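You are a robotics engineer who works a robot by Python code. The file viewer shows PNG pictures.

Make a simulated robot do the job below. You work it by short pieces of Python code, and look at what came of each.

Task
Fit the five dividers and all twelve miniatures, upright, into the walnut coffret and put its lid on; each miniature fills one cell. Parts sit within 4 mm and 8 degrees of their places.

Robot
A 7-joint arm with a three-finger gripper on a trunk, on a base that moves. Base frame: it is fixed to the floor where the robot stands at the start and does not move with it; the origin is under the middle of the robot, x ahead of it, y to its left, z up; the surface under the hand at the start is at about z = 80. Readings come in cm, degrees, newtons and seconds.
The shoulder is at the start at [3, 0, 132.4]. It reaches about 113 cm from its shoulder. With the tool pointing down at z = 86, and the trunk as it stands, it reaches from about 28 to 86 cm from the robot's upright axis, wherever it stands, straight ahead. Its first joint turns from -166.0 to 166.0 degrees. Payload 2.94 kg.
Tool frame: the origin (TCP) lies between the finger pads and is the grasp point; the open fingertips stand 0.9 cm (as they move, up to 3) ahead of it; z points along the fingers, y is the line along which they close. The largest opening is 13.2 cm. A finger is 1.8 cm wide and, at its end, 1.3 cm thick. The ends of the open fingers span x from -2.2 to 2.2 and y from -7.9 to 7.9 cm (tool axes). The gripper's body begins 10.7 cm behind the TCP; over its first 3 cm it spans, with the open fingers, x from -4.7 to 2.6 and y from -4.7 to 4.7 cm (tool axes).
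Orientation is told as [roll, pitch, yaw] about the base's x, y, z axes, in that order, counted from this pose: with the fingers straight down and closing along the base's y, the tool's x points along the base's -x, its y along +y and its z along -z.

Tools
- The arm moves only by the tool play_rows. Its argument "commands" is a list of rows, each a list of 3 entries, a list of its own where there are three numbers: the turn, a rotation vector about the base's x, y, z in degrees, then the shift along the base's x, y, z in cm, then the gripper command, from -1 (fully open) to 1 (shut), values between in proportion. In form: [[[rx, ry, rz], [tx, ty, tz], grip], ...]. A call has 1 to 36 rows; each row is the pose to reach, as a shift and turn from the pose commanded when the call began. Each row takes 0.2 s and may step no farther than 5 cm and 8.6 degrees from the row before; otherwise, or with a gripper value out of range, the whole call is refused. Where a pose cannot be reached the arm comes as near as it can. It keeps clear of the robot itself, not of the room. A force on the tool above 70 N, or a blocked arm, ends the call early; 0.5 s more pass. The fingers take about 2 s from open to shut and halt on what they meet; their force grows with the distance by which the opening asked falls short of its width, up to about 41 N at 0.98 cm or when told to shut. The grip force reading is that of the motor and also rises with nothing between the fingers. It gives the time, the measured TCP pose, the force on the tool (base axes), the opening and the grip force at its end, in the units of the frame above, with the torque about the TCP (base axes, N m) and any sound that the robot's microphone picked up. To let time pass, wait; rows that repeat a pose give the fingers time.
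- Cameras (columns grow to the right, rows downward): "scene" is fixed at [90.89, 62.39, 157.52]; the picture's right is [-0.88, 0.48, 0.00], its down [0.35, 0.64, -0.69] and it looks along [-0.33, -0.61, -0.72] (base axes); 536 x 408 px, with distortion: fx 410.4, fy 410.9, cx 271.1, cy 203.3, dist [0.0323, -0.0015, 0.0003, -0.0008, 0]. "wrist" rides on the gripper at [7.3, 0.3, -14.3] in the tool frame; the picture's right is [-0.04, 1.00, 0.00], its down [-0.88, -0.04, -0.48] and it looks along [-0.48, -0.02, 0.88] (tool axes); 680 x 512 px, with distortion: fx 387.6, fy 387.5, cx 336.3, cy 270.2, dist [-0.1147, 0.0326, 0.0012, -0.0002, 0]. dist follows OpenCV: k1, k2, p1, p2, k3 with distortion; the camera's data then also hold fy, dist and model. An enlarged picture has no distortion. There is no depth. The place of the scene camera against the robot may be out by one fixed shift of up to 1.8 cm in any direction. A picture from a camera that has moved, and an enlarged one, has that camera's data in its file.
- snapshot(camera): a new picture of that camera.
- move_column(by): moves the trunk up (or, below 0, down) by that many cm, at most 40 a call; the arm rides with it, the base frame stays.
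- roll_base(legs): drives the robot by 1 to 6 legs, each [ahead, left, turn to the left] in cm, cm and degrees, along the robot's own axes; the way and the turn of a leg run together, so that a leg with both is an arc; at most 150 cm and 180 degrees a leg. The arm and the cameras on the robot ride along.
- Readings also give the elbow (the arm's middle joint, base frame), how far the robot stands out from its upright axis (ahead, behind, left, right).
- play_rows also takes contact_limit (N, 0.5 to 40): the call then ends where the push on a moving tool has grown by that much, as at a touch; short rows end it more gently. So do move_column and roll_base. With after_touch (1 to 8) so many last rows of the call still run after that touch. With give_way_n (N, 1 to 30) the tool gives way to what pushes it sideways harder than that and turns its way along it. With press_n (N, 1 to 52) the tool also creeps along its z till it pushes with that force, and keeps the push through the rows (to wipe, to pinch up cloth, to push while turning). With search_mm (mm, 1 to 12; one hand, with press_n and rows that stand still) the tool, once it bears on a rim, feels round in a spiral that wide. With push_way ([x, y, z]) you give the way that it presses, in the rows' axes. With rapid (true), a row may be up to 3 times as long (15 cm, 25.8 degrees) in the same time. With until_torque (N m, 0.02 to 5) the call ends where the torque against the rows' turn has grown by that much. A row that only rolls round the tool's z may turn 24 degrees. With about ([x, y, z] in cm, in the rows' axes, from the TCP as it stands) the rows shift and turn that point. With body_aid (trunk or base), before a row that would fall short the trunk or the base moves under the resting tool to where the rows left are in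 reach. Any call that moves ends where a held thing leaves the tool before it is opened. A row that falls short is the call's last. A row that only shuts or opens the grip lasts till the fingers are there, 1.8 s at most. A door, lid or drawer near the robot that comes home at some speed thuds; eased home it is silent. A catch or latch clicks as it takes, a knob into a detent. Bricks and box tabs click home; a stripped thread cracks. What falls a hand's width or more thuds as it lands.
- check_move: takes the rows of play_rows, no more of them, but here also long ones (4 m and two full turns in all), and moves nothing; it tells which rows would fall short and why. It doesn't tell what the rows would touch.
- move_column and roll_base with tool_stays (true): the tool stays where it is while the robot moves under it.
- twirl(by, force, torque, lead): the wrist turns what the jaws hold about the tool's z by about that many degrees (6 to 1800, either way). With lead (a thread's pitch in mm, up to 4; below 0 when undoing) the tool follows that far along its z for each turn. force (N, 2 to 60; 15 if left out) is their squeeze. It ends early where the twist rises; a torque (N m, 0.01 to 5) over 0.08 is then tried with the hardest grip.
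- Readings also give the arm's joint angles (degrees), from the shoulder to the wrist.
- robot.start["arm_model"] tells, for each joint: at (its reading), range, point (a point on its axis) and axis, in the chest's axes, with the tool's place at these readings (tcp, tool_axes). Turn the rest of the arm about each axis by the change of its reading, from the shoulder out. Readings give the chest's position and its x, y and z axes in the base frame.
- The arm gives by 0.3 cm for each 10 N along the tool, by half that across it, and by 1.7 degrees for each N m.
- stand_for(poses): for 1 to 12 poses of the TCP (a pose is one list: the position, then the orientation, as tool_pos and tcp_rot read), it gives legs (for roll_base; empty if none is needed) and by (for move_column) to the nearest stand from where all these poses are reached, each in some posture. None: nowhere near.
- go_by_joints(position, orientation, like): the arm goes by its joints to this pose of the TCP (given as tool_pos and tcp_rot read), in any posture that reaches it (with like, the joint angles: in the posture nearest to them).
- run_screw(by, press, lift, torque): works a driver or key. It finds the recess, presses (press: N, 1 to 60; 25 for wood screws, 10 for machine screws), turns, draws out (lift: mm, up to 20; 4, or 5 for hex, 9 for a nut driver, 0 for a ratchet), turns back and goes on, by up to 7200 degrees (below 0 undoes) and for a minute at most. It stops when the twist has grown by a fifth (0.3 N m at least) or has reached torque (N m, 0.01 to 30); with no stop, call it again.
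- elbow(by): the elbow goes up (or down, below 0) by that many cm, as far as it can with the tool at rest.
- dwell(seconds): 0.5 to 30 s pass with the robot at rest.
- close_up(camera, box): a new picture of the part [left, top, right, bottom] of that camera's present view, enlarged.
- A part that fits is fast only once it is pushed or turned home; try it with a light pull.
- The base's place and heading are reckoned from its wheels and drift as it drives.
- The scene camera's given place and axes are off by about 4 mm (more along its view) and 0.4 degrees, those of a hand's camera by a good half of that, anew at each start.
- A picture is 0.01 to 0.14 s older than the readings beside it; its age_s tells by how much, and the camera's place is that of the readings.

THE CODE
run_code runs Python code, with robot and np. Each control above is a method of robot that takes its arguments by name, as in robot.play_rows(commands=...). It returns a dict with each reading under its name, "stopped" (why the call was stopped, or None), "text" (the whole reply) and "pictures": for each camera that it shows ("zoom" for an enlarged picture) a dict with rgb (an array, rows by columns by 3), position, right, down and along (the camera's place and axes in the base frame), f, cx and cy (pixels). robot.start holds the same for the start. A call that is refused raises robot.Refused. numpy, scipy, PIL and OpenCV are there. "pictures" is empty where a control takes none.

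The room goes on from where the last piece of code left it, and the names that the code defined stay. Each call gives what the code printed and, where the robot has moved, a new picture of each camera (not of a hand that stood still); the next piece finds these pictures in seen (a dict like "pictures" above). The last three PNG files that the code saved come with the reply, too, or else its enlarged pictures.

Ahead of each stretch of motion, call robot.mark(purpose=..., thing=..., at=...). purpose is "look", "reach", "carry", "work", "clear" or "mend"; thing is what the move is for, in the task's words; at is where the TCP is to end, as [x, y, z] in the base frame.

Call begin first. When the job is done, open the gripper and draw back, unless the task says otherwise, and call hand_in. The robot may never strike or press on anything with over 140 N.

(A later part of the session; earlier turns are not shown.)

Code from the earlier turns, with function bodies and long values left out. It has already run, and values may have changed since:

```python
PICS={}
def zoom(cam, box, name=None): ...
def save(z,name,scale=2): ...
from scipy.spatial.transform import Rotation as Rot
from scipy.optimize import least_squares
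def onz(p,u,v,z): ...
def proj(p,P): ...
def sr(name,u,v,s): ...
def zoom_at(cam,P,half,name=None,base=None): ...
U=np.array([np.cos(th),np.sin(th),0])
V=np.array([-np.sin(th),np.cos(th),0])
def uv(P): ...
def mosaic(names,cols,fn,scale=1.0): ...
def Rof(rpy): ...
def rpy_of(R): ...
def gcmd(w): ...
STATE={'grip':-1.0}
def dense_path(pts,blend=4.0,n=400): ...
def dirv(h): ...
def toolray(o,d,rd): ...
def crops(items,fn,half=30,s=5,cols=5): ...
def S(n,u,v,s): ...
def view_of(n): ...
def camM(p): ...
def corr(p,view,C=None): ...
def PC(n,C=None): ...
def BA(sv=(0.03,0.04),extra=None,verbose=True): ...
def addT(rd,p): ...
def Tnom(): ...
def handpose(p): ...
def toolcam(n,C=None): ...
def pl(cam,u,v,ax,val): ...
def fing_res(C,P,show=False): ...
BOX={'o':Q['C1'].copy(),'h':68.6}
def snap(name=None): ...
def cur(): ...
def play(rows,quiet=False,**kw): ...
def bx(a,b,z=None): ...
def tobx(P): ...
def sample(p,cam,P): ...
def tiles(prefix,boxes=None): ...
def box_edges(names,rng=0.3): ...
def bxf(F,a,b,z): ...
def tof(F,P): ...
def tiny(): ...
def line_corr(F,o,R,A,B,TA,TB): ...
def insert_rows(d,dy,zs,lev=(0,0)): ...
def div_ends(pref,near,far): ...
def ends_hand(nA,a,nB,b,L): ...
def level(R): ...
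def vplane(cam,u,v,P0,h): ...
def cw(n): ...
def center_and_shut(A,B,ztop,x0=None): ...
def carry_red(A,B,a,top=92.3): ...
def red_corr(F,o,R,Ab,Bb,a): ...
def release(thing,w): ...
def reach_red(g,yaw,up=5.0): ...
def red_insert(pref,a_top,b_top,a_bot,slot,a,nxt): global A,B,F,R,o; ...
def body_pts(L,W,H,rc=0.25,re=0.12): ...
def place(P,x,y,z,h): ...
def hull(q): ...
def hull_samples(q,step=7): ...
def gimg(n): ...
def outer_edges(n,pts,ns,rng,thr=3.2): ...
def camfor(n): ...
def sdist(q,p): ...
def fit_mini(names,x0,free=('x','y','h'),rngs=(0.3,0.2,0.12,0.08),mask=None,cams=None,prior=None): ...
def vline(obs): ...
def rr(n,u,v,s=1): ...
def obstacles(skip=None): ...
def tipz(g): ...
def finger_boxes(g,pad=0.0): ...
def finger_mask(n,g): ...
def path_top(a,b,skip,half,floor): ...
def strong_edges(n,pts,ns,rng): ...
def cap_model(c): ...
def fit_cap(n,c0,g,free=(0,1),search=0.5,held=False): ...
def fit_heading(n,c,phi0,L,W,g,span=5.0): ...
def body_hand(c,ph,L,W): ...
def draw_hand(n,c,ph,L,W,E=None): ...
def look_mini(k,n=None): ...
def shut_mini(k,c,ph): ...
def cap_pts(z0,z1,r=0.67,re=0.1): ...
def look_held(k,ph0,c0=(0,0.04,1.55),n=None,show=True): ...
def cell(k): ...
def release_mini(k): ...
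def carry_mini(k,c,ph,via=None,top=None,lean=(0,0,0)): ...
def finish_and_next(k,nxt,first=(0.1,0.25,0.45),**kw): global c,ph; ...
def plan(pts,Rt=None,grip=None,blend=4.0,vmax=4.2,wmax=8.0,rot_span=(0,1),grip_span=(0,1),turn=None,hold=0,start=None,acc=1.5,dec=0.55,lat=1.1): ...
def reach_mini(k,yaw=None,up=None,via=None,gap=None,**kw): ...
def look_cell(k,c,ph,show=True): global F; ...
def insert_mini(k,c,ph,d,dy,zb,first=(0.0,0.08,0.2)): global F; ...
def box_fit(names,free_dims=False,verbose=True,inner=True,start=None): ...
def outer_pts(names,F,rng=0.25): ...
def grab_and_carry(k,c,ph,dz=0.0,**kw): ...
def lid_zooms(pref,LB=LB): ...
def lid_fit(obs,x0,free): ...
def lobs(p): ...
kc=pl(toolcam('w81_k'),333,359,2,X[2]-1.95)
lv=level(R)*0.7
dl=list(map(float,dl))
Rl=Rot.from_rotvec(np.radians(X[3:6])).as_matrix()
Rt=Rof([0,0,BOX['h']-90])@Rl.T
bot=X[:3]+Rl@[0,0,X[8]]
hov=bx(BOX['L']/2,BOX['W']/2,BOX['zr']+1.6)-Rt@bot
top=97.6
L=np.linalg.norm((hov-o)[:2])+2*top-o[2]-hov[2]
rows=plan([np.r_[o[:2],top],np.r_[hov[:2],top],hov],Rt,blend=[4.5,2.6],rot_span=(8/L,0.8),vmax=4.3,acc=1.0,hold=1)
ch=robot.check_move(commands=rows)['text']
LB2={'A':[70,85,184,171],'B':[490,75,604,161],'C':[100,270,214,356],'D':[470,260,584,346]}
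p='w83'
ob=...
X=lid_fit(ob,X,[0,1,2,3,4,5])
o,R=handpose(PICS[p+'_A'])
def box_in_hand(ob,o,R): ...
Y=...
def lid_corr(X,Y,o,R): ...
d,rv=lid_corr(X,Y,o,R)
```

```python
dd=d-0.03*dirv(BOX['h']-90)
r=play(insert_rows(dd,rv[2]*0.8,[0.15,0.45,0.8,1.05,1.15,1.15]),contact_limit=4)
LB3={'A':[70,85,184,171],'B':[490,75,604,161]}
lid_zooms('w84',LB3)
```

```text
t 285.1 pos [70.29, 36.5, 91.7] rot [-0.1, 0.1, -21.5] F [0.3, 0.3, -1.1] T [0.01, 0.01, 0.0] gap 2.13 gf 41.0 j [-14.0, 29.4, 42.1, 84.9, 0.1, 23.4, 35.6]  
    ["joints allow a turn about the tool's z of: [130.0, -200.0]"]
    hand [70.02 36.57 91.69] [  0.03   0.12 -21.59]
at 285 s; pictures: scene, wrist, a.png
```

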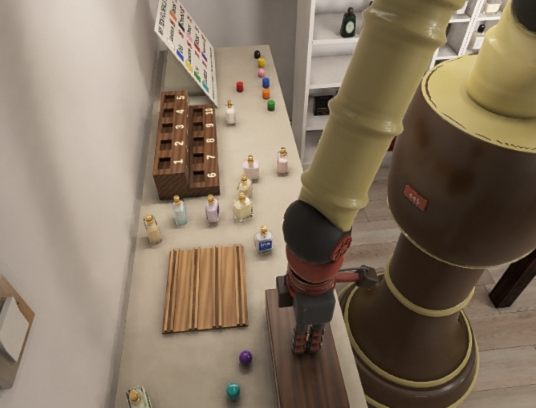

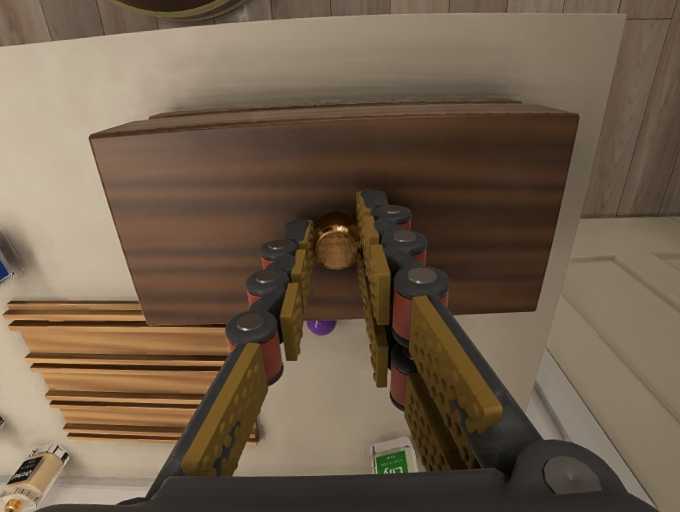

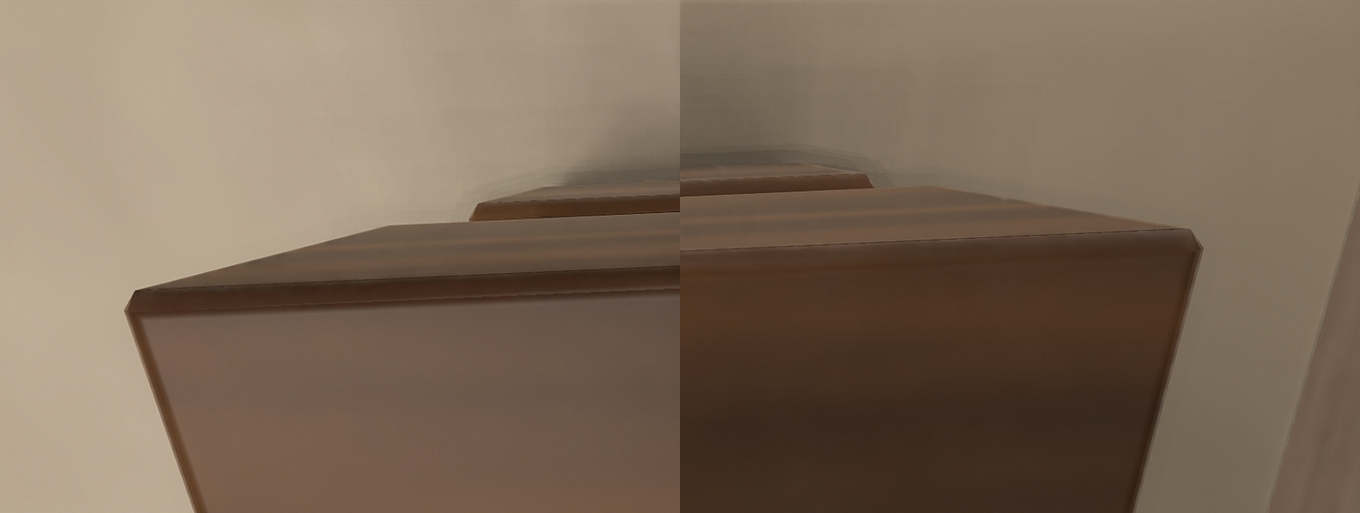

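```python
p='w84'; o,R=handpose(PICS[p+'_A'])
Y=box_in_hand([(p+'_A',481,203,'near'),(p+'_A',670,195,'near'),(p+'_B',10,181,'near'),(p+'_B',184,174,'near'),(p+'_A',469,219,'left'),(p+'_B',194,188,'right')],o,R)
d,rv=lid_corr(X,Y,o,R)
assert np.linalg.norm(d[:2])<0.25 and abs(rv[2])<0.4
tot=-d[2]
r=play(insert_rows(d-0.02*dirv(BOX['h']-90),rv[2]*0.8,[0.05,0.15,0.3,0.5,0.75,1.0,1.25,tot-.1,tot+.1,tot+.3,tot+.5]),contact_limit=6)
lid_zooms('w85',LB3); save(zoom('scene',[250,285,350,361],'s85'),'b.png',1.6)
```

```text
expected [-0.11  0.08  9.71  0.03 -0.12  0.21]
lid [ 0.04  0.09  9.58  0.03 -0.12  0.19 22.25 10.66  1.8 ] rms px 0.16
shift a,b 0.077 -0.012 down to seat 1.46 turn [-0.02 -0.08 -0.07]
t 288.2 pos [70.41, 36.57, 90.14] rot [0.0, 0.1, -21.7] F [-0.8, 0.2, 0.0] T [-0.06, 0.06, 0.02] gap 2.13 gf 40.9 j [-14.1, 31.2, 42.4, 83.7, 0.2, 22.5, 35.6] STOP stopped in row 11: the force on the tool changed by as much as was asked; the commanded pose now lies on the row's line, as far along as the tool got
    ["joints allow a turn about the tool's z of: [130.0, -200.0]", "stopped in row 11: the force on the tool changed by as much as was asked; the commanded pose now lies on the row's line, as far along as the tool got"]
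    hand [70.11 36.58 89.99] [  0.     0.15 -21.56]
at 288 s; pictures: scene, wrist, a.png, b.png
```

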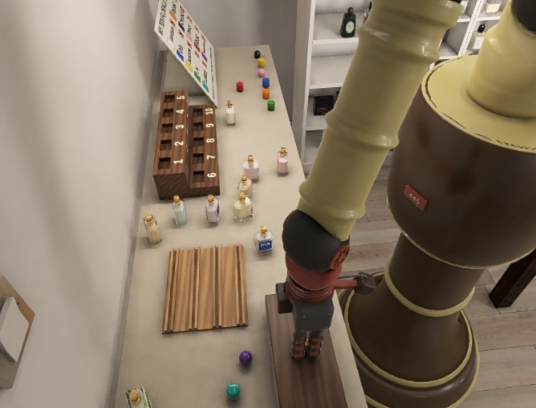

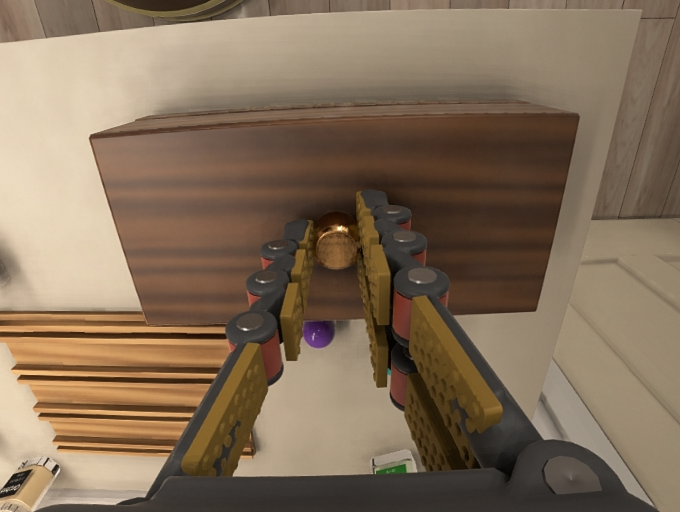

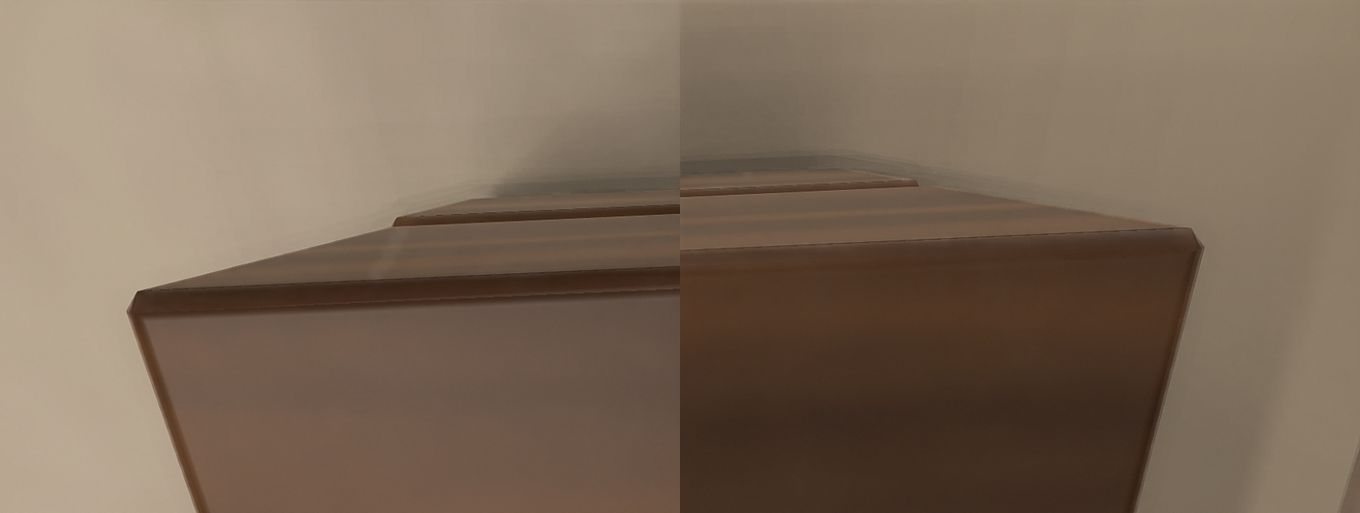

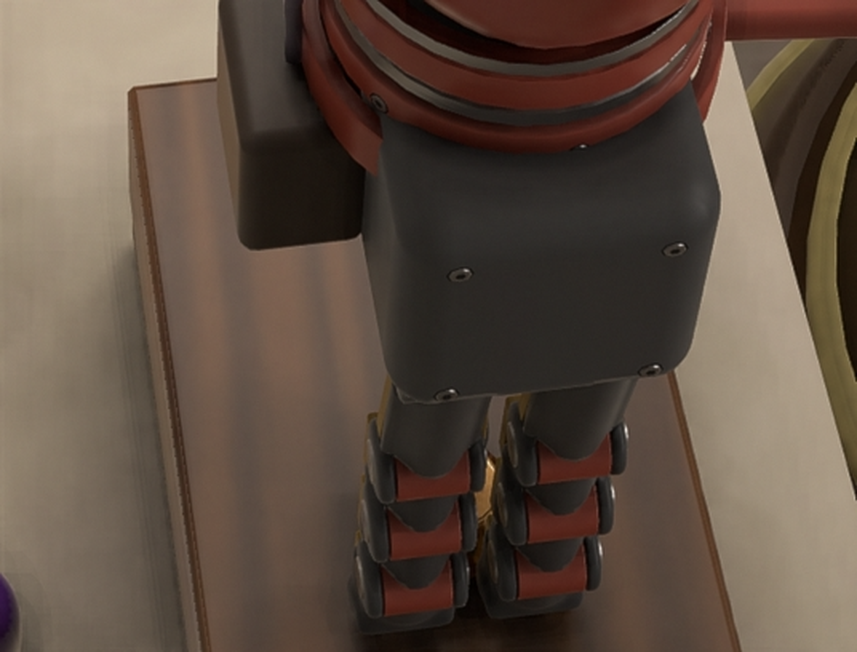

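```python
p='w85'; o,R=handpose(PICS[p+'_A'])
Y=box_in_hand([(p+'_A',399,217,'near'),(p+'_A',670,205,'near'),(p+'_B',10,189,'near'),(p+'_B',234,180,'near'),(p+'_A',389,233,'left'),(p+'_B',244,194,'right')],o,R)
d,rv=lid_corr(X,Y,o,R)
robot.mark(purpose='work',thing='lid',at=list(o-[0,0,0.1]))
r=play(insert_rows([0,0],0,[0.15,0.3,0.45,0.55,0.55]),contact_limit=18)
lid_zooms('w86',LB3)
```

```text
expected [-0.03  0.04  8.02  0.   -0.15  0.24]
lid [ 0.08 -0.07  8.09  0.   -0.15  0.13 22.25 10.66  1.8 ] rms px 0.27
shift a,b -0.084 -0.054 down to seat -0.03 turn [-0.   -0.12 -0.01]
t 289.3 pos [70.36, 36.58, 90.14] rot [0.0, 0.1, -21.7] F [-3.4, -2.9, 14.2] T [-0.01, 0.09, -0.02] gap 2.13 gf 41.0 j [-14.2, 31.6, 42.3, 83.4, 0.1, 22.7, 35.8]  
    ["joints allow a turn about the tool's z of: [130.0, -200.0]"]
    hand [70.06 36.59 89.99] [ -0.02   0.14 -21.55]
at 289 s; pictures: scene, wrist, a.png
```

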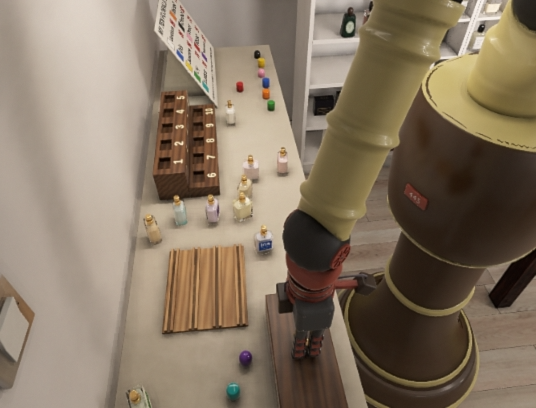

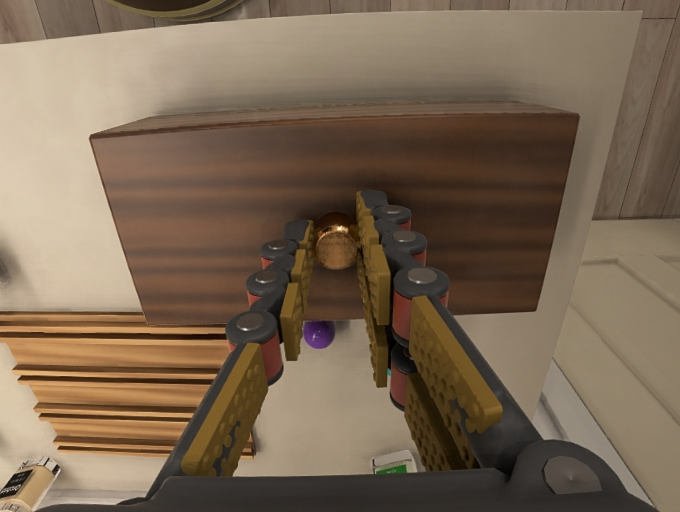

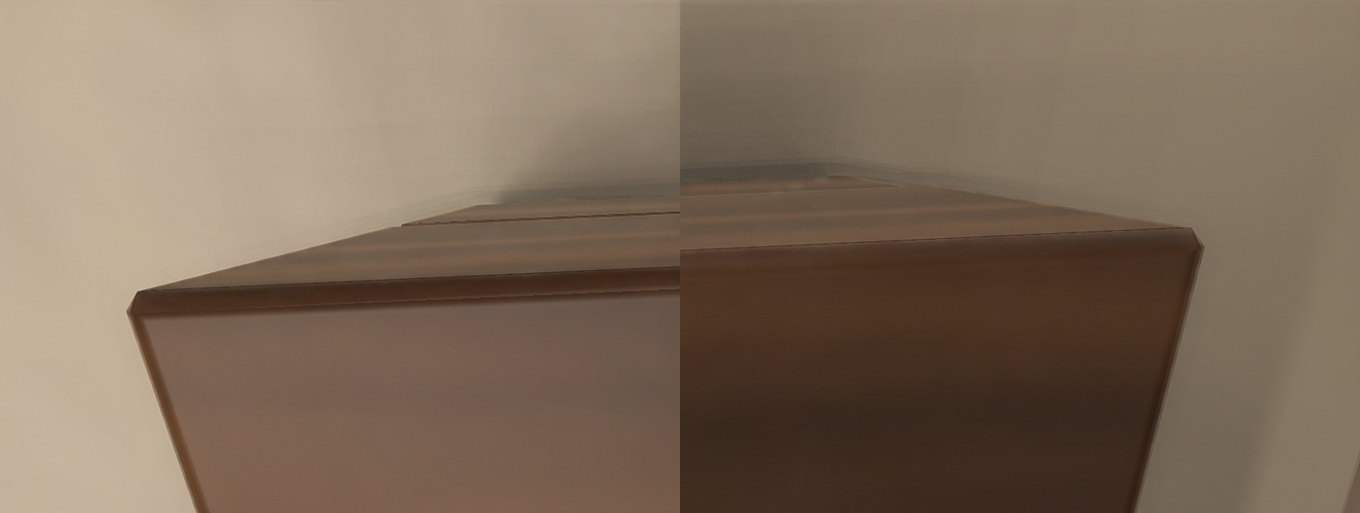

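```python
o,R=cur(); end=o+[0,0,13]-11*U-4*V
robot.mark(purpose='clear',thing='lid',at=list(end))
g0=STATE['grip']
r=play([[[0,0,0],[0,0,0.4],g0],[[0,0,0],[0,0,0.55],gcmd(2.6)],[[0,0,0],[0,0,0.55],gcmd(4.2)]])
o,R=cur()
rows=plan([o+[0,0,8],end],grip=-1.0,blend=[4],grip_span=(0.12,1),vmax=3.5,hold=2)
ch=robot.check_move(commands=rows)['text']; print(ch); assert 'every row is in reach' in ch
r=play(rows)
save(zoom('wrist',[170,200,600,430],'w90'),'a.png',1.7); save(zoom('scene',[235,275,395,408],'s90'),'b.png',1.5)
```

```text
t 290.4 pos [70.04, 36.47, 89.94] rot [-0.1, 0.2, -21.8] F [0.6, 0.8, 0.1] T [-0.04, -0.01, 0.03] gap 4.2 gf 0.1 j [-14.2, 31.2, 42.5, 83.8, 0.0, 22.5, 36.0]  
    ["joints allow a turn about the tool's z of: [130.0, -200.0]"]
    hand [70.05 36.67 89.98] [ -0.16   0.19 -21.71]
every row is in reach
t 292.9 pos [58.49, 36.9, 102.99] rot [0.1, 0.0, -21.8] F [0.7, 0.2, 0.2] T [-0.03, 0.01, 0.02] gap 13.17 gf 0.1 j [-18.2, 5.9, 43.4, 106.5, 0.2, 23.8, 39.8]  
    ['mean force: [0.33, 0.64, 0.05]', "joints allow a turn about the tool's z of: [130.0, -210.0]"]
    hand [ 58.31  36.99 102.95] [  0.14   0.01 -21.71]
at 293 s; pictures: scene, wrist, a.png, b.png
```

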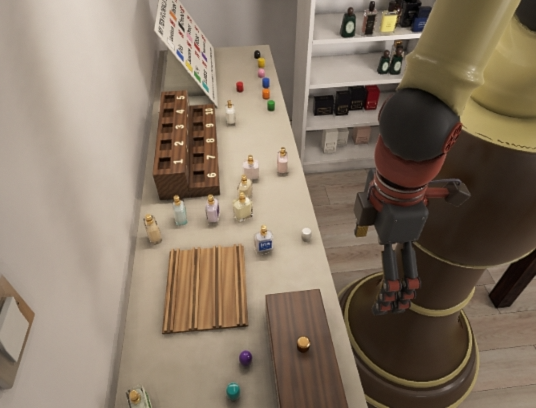

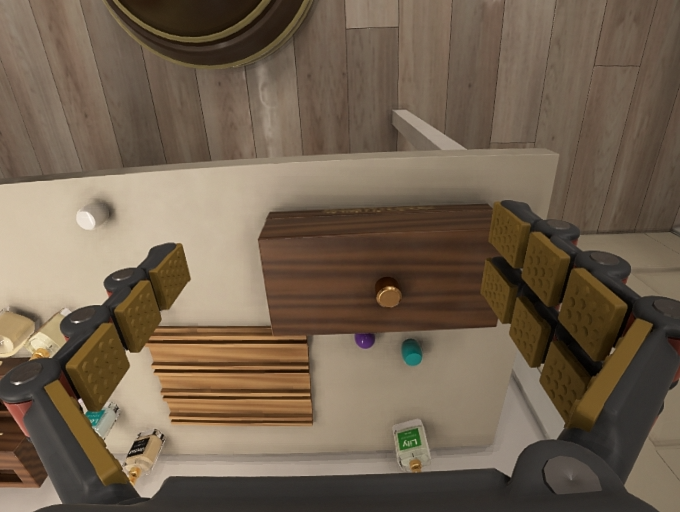

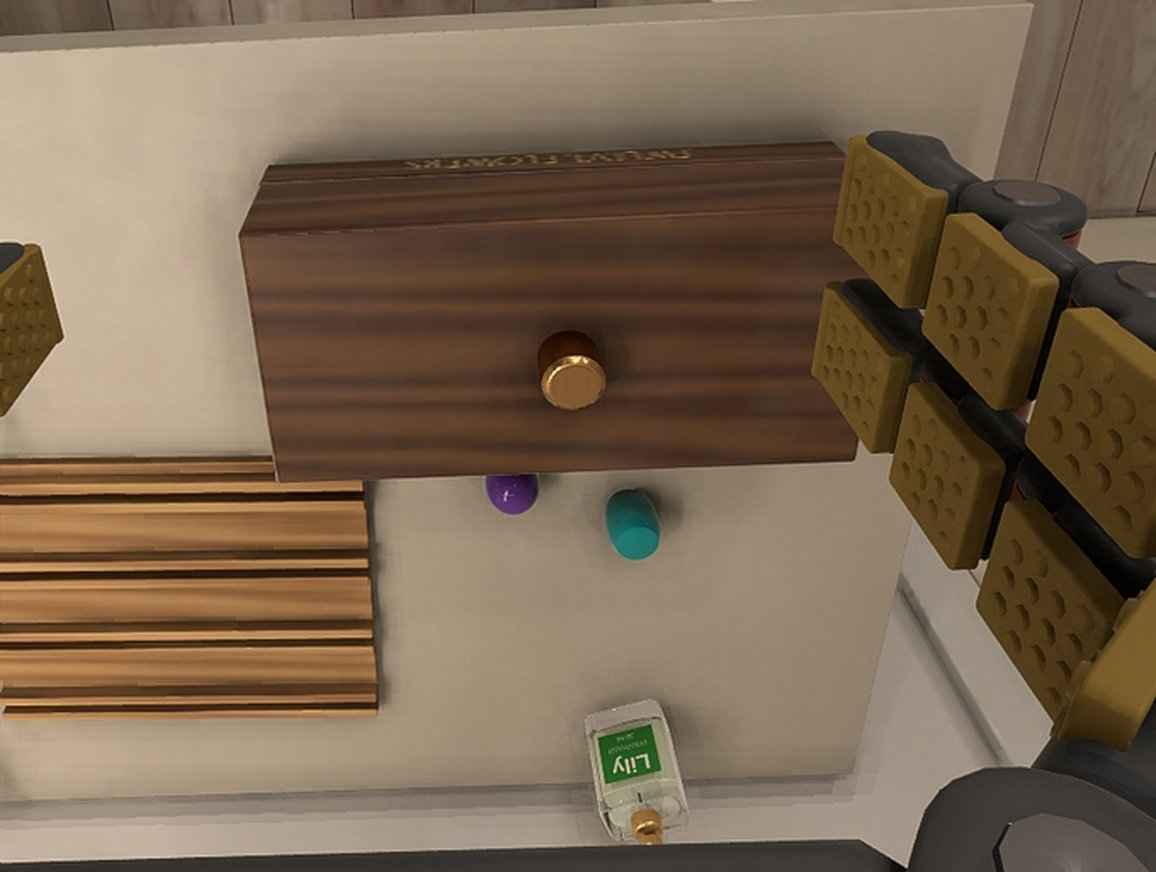

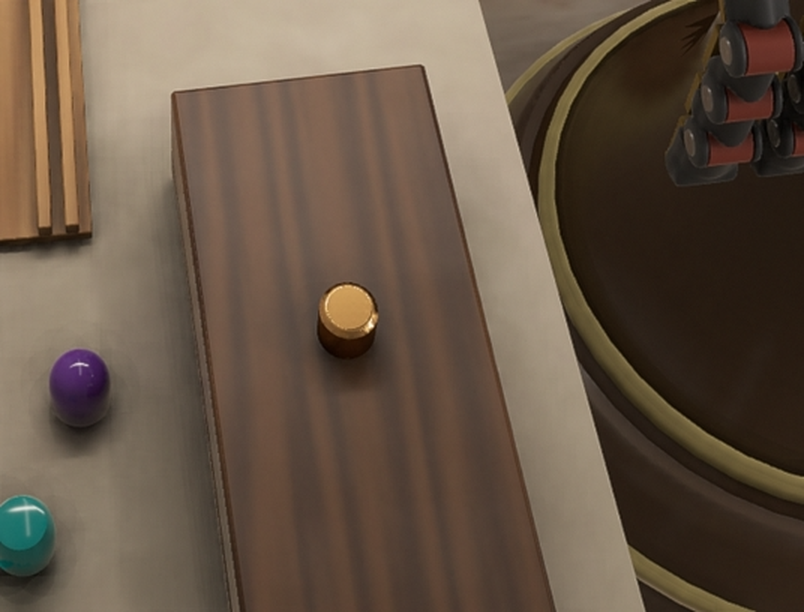

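```python
zoom('wrist',[250,180,364,266],'w91_a'); zoom('wrist',[400,175,514,261],'w91_b'); mosaic(['w91_a','w91_b'],2,'a.png',1)
s=robot.snapshot(camera='scene')['pictures']['scene']['rgb']
save(np.hstack([PICS['s0']['rgb'][30:408,0:370],s[30:408,0:370]]),'b.png',1.9)
```

```text
at 293 s; pictures: a.png, b.png
```

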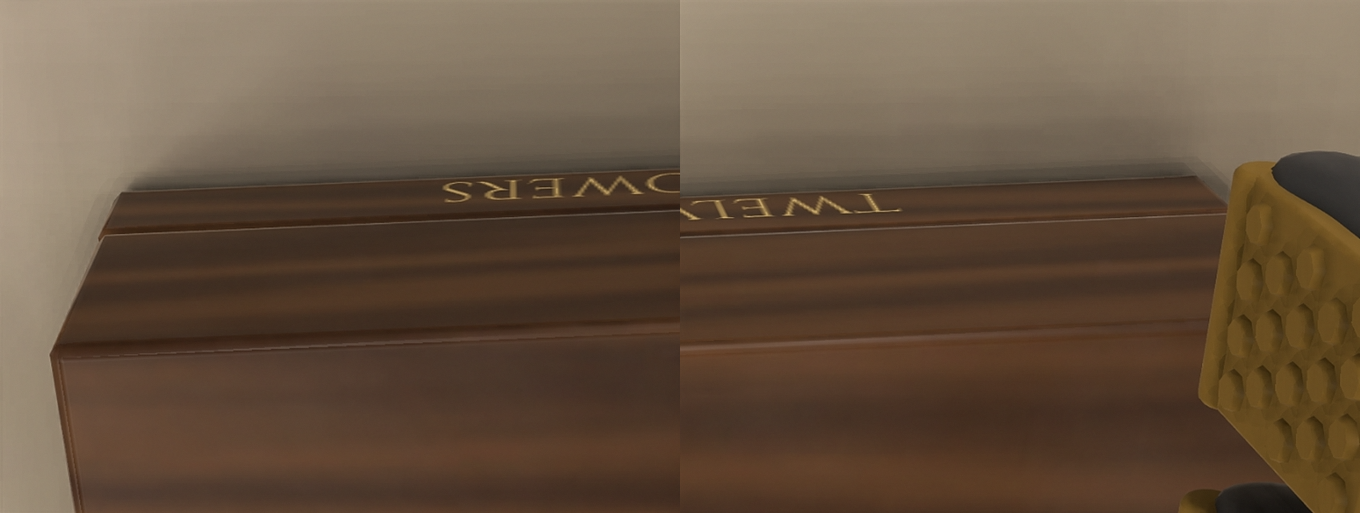

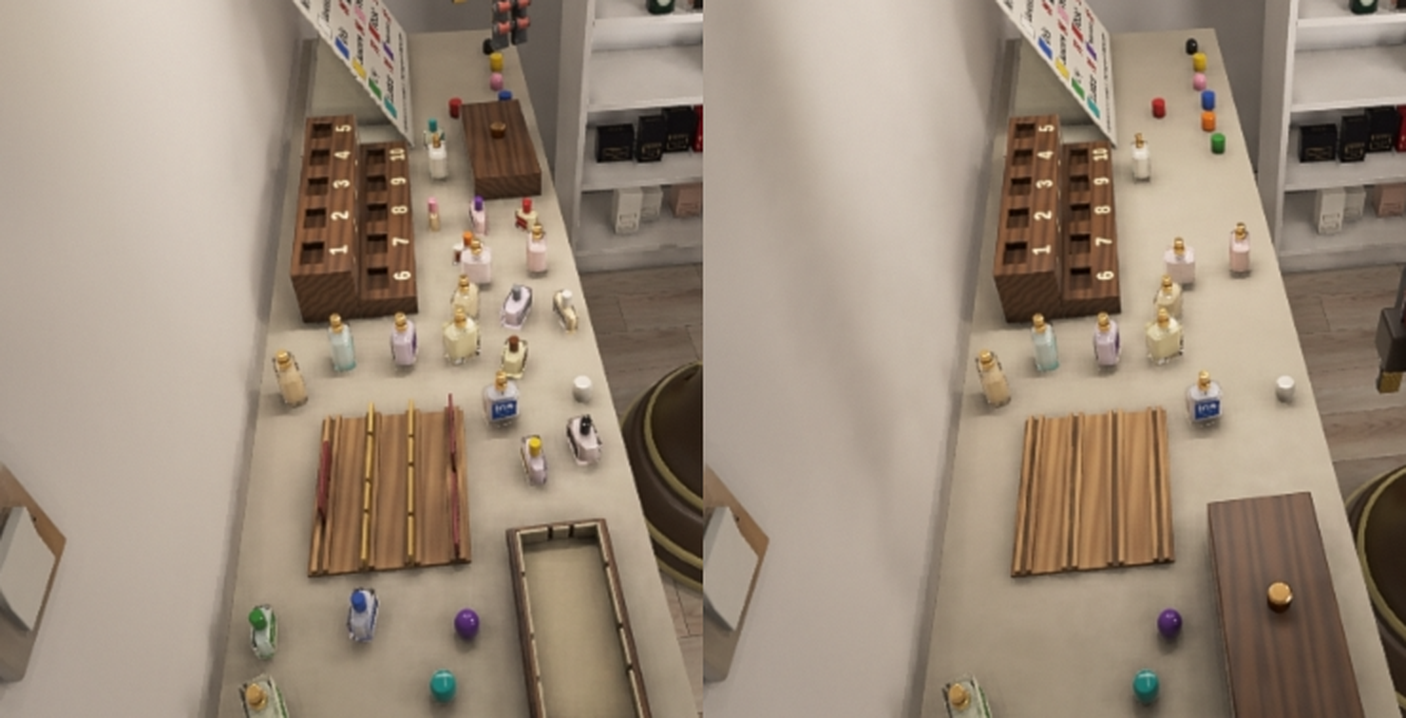

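```python
save(zoom('scene',[220,42,310,118],'s92'),'a.png',1.5)
s0=PC('s0')
for k,(u,v) in {'black':(257,55),'yellow':(261,64),'pink':(261,74),'blue':(266,83),'orange':(266,94),'green':(271,105)}.items(): print(k,uv(onz(s0,u,v,81.3)))
```

```text
black [ 47.38 -58.91  81.3 ]
yellow [ 46.67 -51.79  81.3 ]
pink [ 47.51 -44.58  81.3 ]
blue [ 46.49 -38.25  81.3 ]
orange [ 47.36 -31.25  81.3 ]
green [ 46.56 -24.49  81.3 ]
at 293 s; pictures: a.png
```

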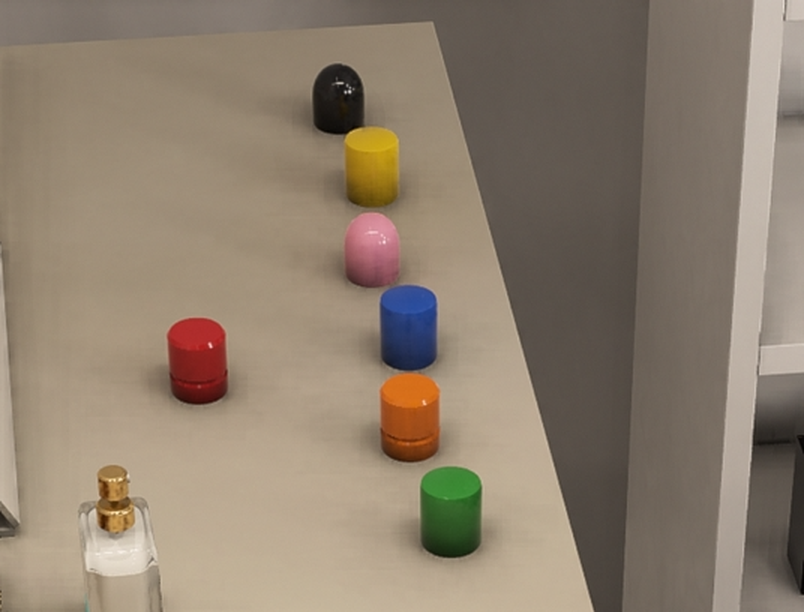

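Request:
hand_in()

```text
Handed in.
```

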